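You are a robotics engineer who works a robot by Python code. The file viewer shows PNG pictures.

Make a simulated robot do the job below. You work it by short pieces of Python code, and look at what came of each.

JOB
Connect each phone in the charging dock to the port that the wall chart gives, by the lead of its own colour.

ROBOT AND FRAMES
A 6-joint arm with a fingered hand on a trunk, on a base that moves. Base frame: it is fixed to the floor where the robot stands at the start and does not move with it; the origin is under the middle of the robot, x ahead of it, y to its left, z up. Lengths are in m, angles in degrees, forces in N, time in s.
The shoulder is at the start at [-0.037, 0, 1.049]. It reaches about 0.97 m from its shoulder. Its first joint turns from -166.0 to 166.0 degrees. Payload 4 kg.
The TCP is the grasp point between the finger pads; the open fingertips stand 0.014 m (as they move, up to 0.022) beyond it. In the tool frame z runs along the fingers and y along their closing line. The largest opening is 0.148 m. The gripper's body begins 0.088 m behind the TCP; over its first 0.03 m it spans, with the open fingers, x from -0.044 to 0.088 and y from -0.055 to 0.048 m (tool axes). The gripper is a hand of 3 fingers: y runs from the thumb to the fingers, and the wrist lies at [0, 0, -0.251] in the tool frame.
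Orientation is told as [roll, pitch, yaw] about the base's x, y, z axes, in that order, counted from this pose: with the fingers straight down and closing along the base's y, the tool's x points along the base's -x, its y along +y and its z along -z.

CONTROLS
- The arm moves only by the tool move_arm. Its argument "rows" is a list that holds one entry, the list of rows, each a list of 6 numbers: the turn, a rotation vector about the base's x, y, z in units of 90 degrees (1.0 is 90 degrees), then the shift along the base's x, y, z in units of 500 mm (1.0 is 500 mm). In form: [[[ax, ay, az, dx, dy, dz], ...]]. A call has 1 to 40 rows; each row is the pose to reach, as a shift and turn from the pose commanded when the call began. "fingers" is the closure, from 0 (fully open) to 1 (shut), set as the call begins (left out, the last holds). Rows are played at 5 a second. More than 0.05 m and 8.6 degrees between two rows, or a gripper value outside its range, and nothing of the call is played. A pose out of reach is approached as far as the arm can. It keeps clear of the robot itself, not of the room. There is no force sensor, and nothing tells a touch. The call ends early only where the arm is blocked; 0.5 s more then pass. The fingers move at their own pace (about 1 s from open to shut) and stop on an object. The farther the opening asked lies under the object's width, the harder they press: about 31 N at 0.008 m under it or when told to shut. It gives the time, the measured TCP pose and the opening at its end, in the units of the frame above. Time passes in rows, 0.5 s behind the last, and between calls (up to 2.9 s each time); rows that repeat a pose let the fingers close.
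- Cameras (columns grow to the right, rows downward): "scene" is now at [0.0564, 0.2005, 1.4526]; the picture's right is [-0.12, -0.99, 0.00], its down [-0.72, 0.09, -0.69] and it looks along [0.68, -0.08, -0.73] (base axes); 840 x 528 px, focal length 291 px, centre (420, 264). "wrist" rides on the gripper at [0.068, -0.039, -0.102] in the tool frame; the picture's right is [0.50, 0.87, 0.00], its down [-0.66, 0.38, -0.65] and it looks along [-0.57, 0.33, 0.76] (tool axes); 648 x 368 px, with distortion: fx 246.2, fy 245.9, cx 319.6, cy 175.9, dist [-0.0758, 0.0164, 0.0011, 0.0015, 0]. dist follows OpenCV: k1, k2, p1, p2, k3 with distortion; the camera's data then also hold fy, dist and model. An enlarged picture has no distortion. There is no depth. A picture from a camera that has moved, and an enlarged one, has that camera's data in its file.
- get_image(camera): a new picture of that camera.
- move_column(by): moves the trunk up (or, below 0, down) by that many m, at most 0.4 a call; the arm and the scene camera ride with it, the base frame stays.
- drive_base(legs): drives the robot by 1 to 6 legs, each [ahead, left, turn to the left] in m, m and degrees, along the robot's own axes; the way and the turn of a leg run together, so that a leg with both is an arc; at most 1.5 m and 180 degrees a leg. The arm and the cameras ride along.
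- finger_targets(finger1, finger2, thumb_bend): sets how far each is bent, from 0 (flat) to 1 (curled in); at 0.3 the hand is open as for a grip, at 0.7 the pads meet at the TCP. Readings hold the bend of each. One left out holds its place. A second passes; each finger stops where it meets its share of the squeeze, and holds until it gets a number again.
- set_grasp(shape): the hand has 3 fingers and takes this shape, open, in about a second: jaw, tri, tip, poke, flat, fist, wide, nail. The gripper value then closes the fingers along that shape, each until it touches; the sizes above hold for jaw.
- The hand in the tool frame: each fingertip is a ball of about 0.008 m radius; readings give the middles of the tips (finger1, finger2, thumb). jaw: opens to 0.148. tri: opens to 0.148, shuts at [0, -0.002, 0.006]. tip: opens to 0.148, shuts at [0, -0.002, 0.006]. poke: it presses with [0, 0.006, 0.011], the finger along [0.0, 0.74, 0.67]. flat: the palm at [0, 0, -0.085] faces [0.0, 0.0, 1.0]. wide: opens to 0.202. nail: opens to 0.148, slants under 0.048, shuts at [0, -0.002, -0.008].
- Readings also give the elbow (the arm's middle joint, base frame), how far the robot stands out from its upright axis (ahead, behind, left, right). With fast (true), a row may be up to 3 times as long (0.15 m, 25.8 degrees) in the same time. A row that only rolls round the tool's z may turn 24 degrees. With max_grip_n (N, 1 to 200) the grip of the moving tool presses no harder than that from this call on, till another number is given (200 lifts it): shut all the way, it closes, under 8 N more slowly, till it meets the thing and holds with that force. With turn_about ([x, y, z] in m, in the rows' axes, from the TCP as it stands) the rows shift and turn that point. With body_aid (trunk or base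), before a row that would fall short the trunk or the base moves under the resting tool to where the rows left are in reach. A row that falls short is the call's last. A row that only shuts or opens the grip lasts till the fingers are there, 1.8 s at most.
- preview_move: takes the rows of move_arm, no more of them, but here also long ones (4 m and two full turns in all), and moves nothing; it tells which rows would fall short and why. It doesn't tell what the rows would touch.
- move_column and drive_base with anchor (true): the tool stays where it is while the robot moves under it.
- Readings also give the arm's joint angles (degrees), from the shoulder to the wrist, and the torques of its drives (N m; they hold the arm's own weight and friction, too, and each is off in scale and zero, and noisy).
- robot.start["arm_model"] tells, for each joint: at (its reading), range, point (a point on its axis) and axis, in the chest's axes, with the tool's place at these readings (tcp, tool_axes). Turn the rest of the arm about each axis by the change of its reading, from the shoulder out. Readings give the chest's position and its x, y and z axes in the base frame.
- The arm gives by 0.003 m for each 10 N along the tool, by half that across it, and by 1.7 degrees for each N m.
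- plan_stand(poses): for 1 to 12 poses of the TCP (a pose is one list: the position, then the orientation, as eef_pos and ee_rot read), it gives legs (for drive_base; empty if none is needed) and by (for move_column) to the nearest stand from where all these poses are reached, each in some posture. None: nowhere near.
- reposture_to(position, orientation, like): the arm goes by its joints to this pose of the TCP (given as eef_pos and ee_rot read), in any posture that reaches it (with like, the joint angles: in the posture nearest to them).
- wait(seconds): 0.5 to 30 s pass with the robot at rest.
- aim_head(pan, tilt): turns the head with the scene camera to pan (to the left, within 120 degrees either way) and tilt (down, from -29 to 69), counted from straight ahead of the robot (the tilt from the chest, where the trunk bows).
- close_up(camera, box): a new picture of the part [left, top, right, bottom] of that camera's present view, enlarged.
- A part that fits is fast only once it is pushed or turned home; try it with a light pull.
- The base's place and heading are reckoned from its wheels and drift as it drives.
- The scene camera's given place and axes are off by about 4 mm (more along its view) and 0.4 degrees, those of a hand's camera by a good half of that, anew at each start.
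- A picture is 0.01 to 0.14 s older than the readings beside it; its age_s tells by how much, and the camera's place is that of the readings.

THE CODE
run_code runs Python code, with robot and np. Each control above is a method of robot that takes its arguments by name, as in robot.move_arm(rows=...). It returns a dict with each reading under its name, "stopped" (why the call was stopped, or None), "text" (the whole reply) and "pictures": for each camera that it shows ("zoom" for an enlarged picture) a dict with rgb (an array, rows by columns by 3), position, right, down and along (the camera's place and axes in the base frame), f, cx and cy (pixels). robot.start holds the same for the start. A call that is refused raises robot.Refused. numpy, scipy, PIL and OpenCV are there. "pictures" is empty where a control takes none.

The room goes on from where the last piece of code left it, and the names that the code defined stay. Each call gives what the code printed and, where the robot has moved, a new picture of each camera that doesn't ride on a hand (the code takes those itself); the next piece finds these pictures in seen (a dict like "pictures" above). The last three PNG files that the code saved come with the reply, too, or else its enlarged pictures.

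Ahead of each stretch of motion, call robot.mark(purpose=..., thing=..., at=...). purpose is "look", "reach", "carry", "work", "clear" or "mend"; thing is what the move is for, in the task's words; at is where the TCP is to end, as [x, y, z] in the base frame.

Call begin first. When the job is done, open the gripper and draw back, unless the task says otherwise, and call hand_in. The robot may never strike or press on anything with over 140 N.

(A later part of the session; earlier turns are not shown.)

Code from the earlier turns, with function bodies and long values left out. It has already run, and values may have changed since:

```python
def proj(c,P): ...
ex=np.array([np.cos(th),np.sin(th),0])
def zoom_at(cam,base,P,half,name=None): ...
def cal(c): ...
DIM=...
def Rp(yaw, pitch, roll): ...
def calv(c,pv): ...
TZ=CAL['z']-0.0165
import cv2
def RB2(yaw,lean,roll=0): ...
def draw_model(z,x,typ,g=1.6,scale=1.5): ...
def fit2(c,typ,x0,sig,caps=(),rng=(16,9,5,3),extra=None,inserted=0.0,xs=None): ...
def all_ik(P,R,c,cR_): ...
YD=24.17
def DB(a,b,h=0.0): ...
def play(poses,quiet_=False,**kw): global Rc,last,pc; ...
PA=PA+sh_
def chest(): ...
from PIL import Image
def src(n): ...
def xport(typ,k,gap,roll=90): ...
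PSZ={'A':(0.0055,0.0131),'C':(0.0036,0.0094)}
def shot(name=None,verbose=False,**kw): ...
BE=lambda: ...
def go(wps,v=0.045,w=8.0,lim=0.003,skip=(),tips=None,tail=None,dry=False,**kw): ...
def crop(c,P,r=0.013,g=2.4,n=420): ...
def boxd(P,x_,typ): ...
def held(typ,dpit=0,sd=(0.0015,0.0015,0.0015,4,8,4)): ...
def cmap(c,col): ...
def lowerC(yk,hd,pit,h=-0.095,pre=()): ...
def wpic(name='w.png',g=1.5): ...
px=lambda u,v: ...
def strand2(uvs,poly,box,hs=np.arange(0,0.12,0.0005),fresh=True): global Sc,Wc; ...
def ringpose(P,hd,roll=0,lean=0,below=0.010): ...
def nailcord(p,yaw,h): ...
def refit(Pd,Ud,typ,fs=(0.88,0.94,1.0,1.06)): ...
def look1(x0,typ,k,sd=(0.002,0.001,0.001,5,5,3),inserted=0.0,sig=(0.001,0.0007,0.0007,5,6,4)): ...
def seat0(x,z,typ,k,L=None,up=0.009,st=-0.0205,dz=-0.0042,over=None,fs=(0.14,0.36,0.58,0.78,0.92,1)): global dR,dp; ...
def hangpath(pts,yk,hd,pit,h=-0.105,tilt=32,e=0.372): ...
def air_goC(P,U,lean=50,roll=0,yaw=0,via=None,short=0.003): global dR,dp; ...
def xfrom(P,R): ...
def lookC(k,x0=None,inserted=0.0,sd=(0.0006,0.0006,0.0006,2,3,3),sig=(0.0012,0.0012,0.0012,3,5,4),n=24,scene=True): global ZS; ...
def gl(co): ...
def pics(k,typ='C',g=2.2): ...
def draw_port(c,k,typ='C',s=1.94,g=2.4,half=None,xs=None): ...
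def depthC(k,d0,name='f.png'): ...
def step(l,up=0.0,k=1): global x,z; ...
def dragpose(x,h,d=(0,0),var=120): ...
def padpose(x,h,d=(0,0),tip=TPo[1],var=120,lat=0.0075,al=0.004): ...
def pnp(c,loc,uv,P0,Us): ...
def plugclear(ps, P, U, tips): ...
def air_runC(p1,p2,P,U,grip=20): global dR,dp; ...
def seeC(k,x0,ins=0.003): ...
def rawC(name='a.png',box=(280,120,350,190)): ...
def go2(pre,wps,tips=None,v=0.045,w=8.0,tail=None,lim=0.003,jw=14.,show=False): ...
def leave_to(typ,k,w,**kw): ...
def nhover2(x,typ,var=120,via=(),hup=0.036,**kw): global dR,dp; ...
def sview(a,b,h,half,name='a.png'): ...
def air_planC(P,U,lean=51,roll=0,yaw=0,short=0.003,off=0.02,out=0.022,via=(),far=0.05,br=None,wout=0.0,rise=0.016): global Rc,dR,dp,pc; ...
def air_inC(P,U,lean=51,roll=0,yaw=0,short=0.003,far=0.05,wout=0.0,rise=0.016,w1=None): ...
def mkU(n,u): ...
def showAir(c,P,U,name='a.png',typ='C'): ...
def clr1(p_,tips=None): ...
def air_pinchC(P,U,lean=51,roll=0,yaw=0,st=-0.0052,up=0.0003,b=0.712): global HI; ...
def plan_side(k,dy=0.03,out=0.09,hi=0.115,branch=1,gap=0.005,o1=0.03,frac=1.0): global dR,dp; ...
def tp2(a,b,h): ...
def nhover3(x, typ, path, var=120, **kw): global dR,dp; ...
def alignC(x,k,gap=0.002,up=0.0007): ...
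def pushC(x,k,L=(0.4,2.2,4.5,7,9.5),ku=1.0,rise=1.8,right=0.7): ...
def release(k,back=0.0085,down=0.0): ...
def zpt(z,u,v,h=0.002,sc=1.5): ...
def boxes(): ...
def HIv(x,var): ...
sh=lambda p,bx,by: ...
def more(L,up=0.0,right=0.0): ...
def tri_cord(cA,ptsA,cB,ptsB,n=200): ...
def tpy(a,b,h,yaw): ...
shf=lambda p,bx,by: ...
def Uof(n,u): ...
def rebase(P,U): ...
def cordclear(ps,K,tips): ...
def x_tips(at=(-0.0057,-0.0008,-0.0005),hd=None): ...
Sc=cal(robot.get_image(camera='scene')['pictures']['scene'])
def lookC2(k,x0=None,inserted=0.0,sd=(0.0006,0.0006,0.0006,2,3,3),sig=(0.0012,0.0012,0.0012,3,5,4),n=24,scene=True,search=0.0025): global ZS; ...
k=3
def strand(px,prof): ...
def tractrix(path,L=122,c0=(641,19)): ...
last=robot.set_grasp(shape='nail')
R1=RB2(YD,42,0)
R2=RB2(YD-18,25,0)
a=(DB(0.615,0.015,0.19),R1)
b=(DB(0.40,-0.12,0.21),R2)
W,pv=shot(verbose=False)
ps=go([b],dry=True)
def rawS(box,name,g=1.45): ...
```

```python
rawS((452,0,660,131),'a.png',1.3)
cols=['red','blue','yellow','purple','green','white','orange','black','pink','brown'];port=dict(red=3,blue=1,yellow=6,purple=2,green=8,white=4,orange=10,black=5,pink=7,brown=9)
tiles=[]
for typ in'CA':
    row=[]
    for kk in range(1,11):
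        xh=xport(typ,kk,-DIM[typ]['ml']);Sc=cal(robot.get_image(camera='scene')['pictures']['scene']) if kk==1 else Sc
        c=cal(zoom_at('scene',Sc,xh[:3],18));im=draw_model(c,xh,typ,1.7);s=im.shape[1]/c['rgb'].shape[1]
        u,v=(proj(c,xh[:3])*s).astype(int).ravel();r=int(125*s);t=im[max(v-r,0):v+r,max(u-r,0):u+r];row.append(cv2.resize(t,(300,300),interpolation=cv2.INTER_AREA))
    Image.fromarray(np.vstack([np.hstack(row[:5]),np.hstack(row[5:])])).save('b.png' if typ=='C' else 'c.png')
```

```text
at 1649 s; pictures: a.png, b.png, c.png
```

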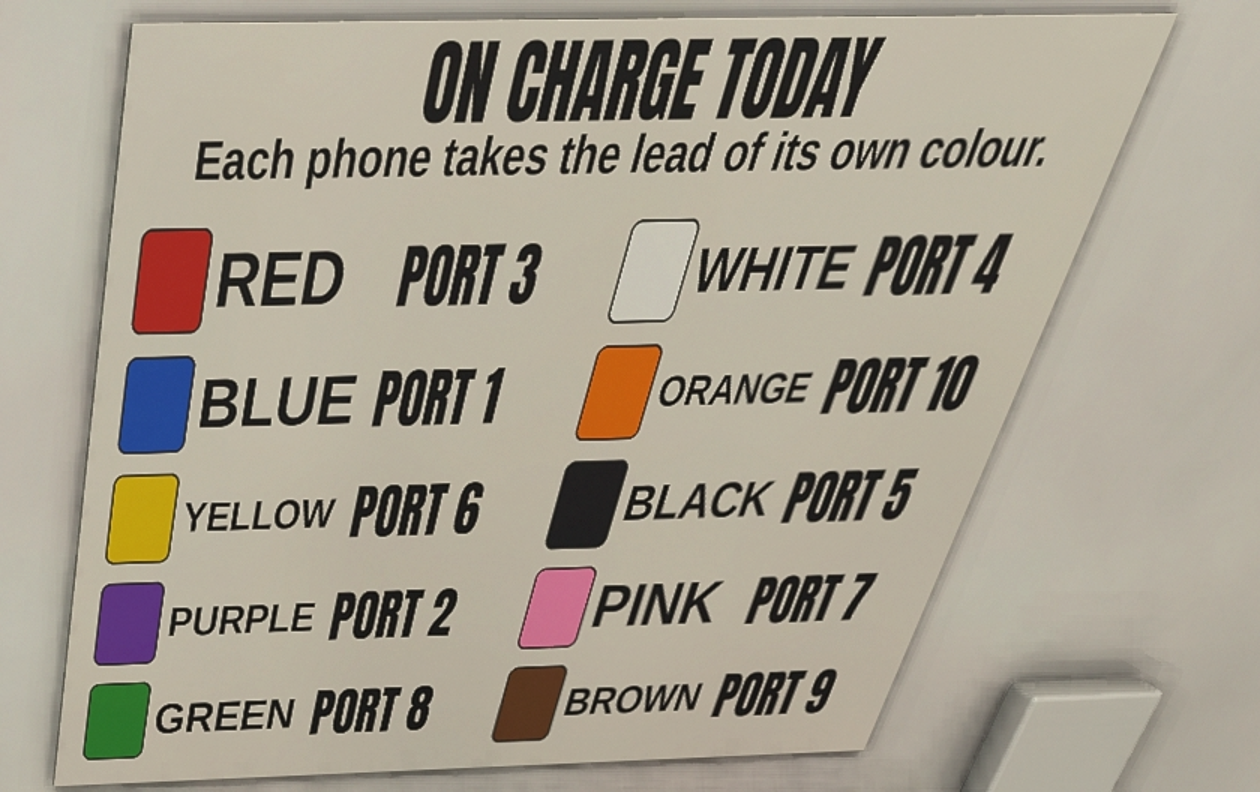

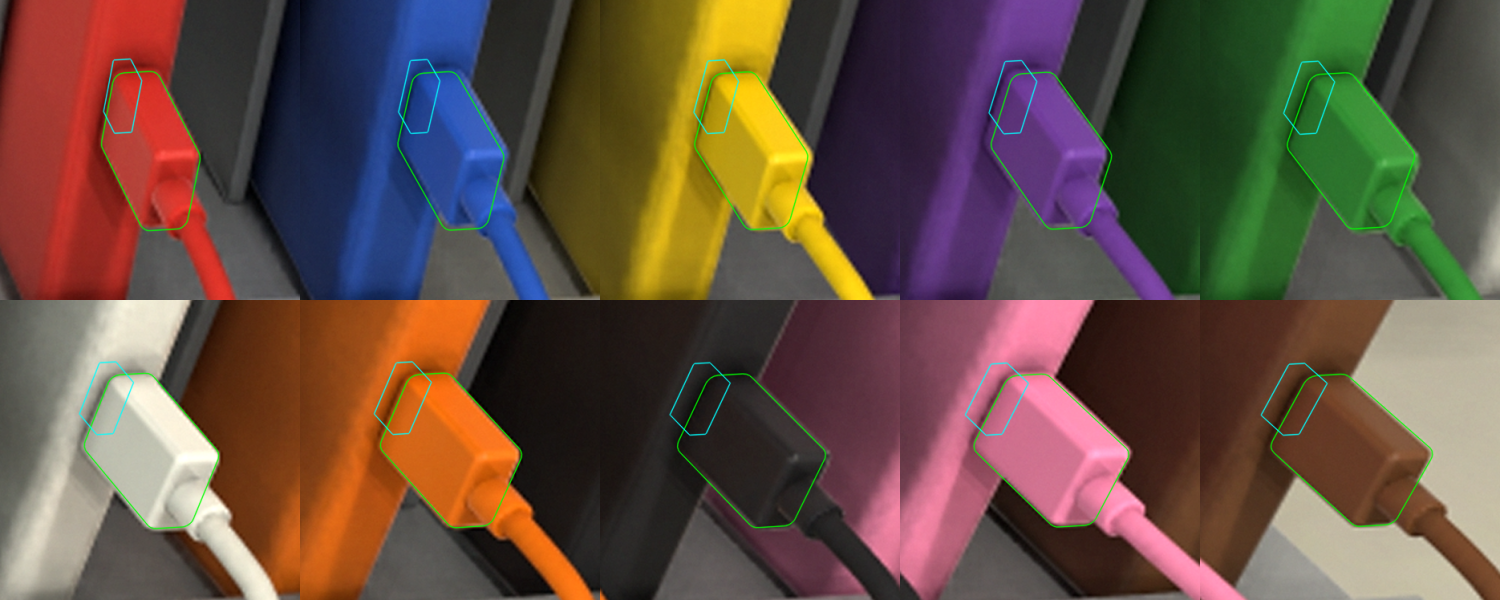

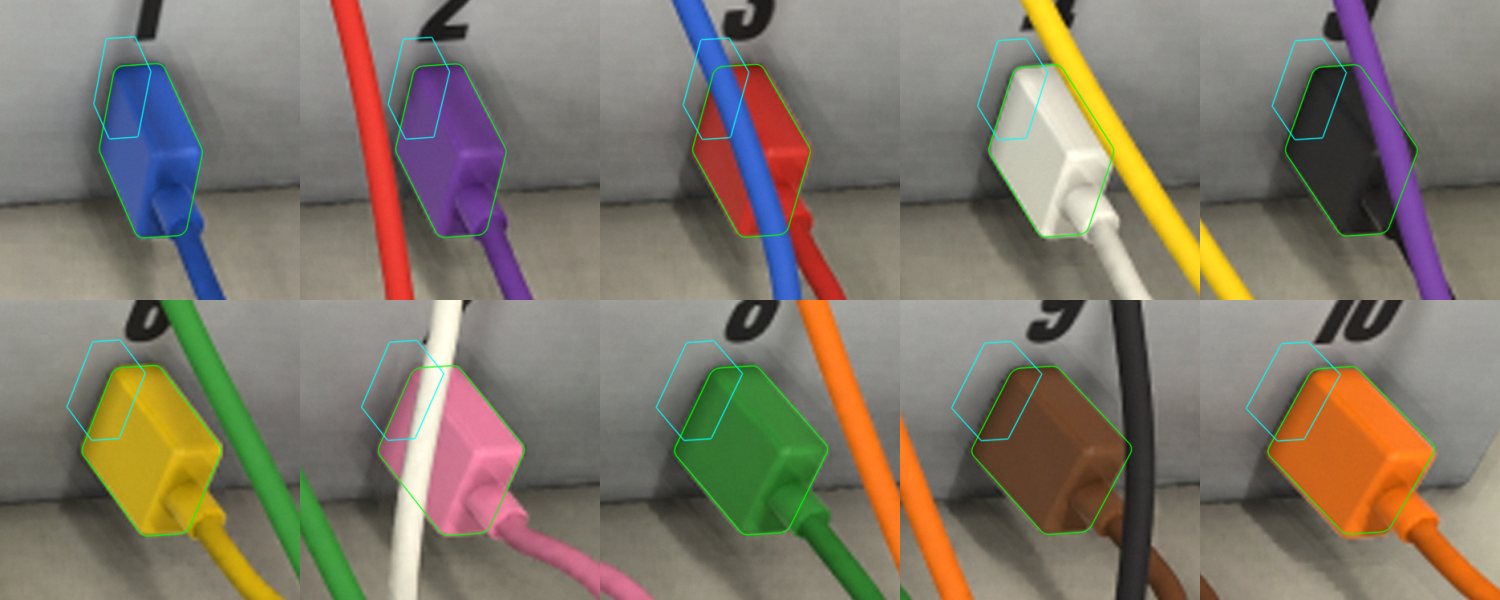

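```python
inv={v:k_ for k_,v in port.items()};res=[];tl=[]
for kk in range(1,11):
    CUR=inv[kk];xh=xport('A',kk,-DIM['A']['ml']);c=cal(zoom_at('scene',Sc,xh[:3],18))
    try:
        q=fit2(c,'A',xh,(0.0015,0.0004,0.00005,1.5,1.5,1.0),(),xs=xh,rng=(6,4,2));d=q['x']-xh
        print(kk,CUR,'depth %.2f left %.2f up %.2f'%tuple(BE()@d[:3]*1e3),np.round(d[3:],1),q['inl'],q['n'])
    except Exception as e: print(kk,e)
    if kk>=7:
        u,v=proj(c,PA[kk-1]-ex*0.004).astype(int).ravel();tl.append(cv2.resize(np.clip(c['rgb'][v-90:v+90,u-90:u+90]*1.7,0,255).astype(np.uint8),(400,400),interpolation=cv2.INTER_CUBIC))
Image.fromarray(np.hstack(tl)).save('a.png')
W,pv=shot(verbose=False);Image.fromarray(np.clip(W['rgb']*1.4,0,255).astype(np.uint8)).resize((1296,736),Image.BICUBIC).save('w.png')
```

```text
1 blue depth 0.03 left -0.03 up 0.00 [ 0.1  0.  -0.1] 106 147
2 purple depth 0.06 left -0.01 up 0.00 [0.2 0.2 1.2] 97 148
3 red depth 0.05 left -0.03 up 0.00 [0.3 0.2 1.3] 91 151
4 white depth -0.28 left -0.09 up 0.00 [1.  0.2 0.9] 74 153
5 black depth 0.35 left -0.15 up -0.00 [ 0.3  0.7 -0.5] 65 155
6 yellow depth 0.25 left -0.13 up 0.00 [0.9 0.5 1.3] 96 159
7 pink depth 0.05 left 0.12 up 0.00 [0.5 0.4 0.4] 91 161
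8 green depth 0.07 left 0.14 up 0.00 [0.4 0.3 0.8] 100 164
9 brown depth 0.16 left 0.15 up -0.00 [-0.  -0.2 -0.4] 86 164
10 orange depth -0.73 left 0.49 up -0.00 [0.8 1.6 0.2] 107 167
at 1649 s; pictures: a.png, w.png
```

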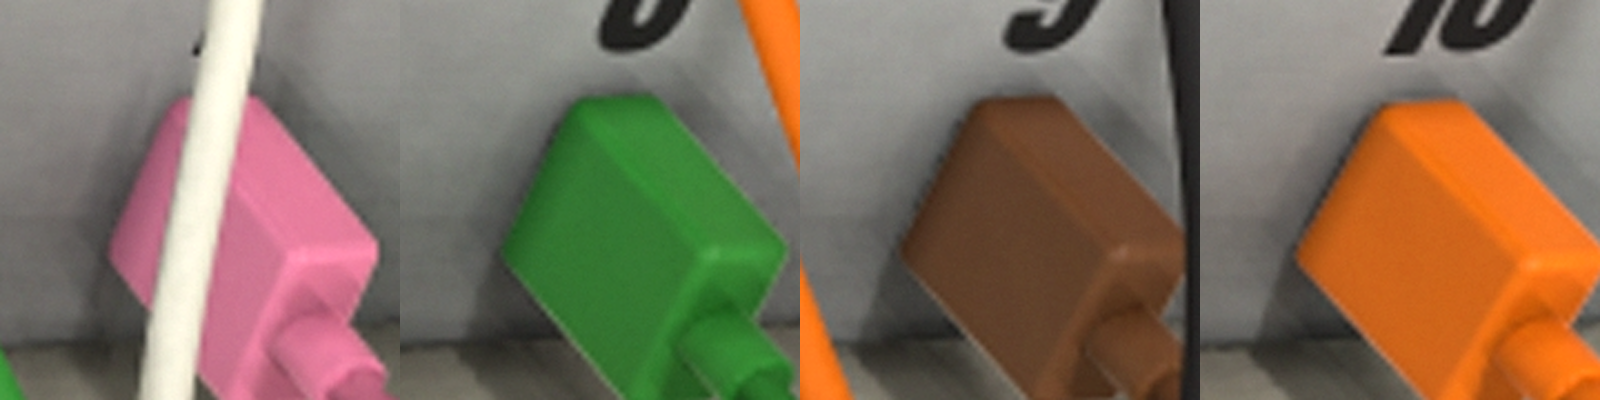

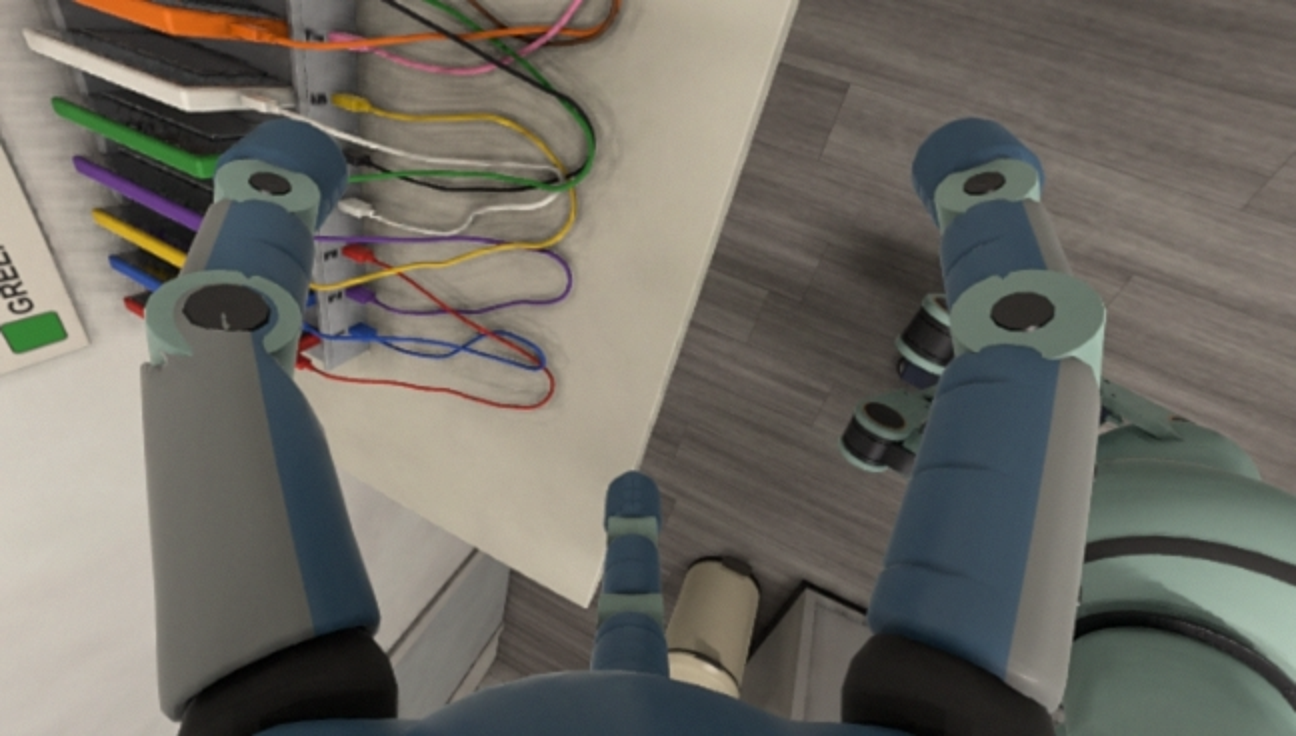

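```python
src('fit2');print(DIM,PSZ)
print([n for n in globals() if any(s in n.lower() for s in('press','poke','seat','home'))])
for kk in(7,8,9,10):
    CUR=inv[kk];xh=xport('A',kk,-DIM['A']['ml']);c=cal(zoom_at('scene',Sc,xh[:3],18))
    for sd_ in[(0.0015,0.0015,0.0015,2,2,1.5)]:
        q=fit2(c,'A',xh,sd_,(),xs=xh,rng=(6,4,2));x_=q['x'];R_=Rp(*x_[3:6]);M=x_[:3]+R_[:,0]*(DIM['A']['L']/2+0.002);d_=x_[:3]-c['position'];d_/=np.linalg.norm(d_)
        e=BE()@(M-PA[kk-1]-ex*0.002)*1e3;db=BE()@d_;t=-(e[1:]@db[1:])/(db[1:]@db[1:])
        print(kk,CUR,'mouth offset (depth,left,up)',np.round(e+t*db,2),'angles',np.round(x_[3:]-xh[3:],1),q['inl'],q['n'])
```

```text
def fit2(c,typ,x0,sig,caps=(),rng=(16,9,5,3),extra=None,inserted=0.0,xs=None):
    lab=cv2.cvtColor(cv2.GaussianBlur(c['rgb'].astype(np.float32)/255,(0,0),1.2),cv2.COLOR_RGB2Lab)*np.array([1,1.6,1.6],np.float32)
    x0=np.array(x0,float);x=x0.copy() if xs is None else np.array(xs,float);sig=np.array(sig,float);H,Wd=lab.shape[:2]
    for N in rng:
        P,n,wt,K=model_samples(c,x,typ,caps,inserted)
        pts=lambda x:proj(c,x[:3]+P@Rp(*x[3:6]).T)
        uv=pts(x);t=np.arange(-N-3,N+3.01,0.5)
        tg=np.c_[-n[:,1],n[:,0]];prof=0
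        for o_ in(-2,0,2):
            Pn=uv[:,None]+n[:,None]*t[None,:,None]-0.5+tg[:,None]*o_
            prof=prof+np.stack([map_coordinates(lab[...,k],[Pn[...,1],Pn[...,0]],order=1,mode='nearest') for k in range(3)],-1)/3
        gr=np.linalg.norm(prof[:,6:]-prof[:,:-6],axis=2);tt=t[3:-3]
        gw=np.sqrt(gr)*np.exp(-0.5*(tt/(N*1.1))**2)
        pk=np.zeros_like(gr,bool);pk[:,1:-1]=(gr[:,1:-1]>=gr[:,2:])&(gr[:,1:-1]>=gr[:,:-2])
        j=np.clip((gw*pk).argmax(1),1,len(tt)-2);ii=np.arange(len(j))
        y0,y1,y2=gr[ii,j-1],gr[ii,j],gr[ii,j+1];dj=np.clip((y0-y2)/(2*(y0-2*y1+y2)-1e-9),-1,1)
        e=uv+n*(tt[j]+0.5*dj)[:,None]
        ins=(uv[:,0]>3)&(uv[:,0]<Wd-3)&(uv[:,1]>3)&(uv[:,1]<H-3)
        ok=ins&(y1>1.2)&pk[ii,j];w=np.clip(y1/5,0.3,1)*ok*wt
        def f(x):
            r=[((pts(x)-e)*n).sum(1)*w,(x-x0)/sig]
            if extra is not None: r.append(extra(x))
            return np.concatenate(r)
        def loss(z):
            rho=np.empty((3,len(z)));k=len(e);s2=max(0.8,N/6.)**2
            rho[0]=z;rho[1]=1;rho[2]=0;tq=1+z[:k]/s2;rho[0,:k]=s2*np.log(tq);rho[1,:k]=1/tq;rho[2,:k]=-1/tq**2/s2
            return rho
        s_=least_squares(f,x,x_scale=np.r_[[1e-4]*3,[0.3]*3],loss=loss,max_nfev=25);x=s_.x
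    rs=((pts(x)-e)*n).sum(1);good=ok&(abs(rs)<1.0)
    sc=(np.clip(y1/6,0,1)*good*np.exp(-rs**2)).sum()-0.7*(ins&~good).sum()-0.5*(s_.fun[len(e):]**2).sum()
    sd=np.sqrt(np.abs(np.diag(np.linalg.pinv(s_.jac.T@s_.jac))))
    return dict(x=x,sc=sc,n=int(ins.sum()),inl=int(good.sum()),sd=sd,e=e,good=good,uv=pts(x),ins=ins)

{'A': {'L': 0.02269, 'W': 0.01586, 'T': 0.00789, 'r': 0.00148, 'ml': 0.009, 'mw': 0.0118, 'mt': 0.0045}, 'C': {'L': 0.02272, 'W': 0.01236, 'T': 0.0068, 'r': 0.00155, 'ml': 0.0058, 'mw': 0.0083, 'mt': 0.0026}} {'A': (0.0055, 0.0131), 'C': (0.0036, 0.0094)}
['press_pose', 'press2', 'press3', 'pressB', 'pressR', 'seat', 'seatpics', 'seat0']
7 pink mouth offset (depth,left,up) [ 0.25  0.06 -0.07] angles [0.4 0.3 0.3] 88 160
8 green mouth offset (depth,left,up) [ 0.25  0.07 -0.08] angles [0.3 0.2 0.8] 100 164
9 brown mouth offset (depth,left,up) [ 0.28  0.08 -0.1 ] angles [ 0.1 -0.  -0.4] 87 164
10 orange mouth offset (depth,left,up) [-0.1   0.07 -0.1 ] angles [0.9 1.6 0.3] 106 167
at 1649 s; pictures: 5993_zoom.png, 5994_zoom.png, 5995_zoom.png
```

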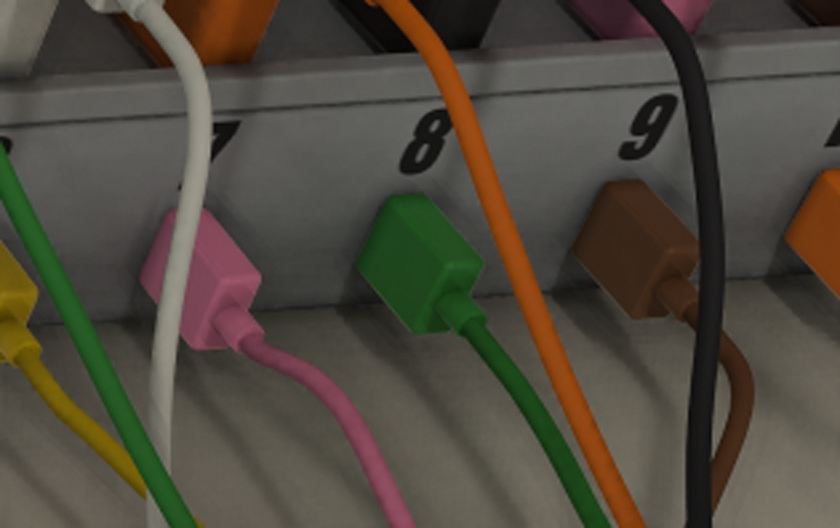

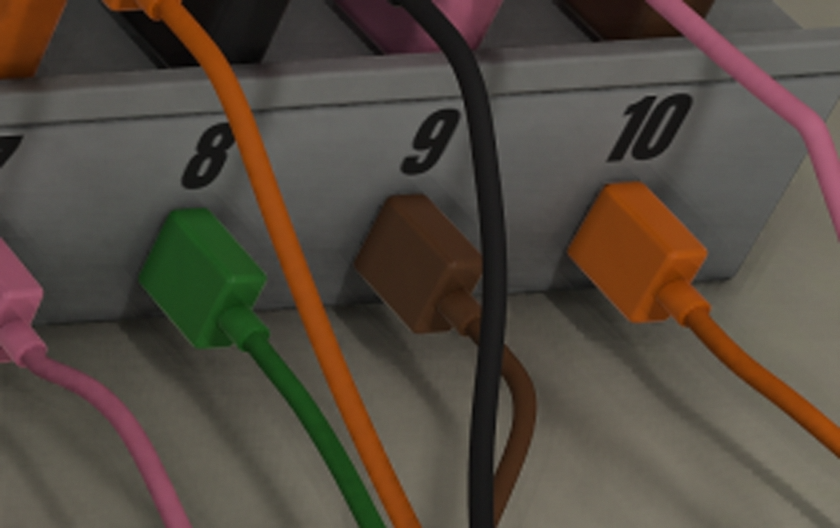

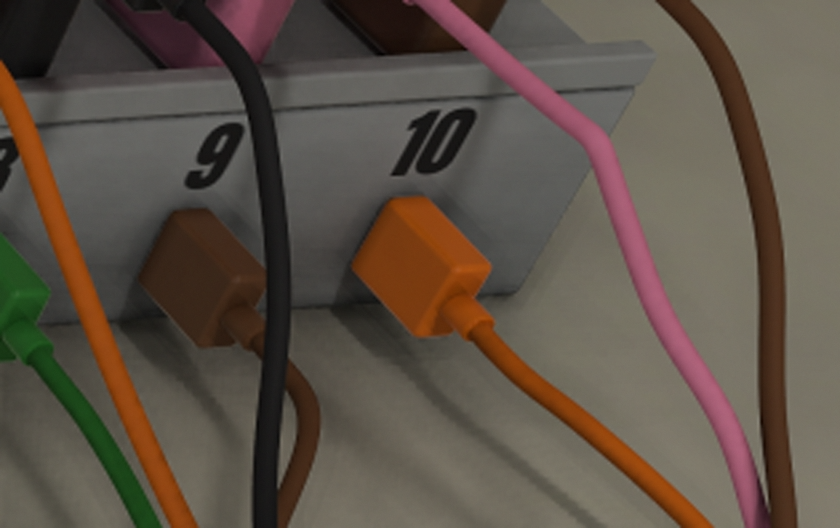

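Request:
hand_in()

```text
Handed in.
```

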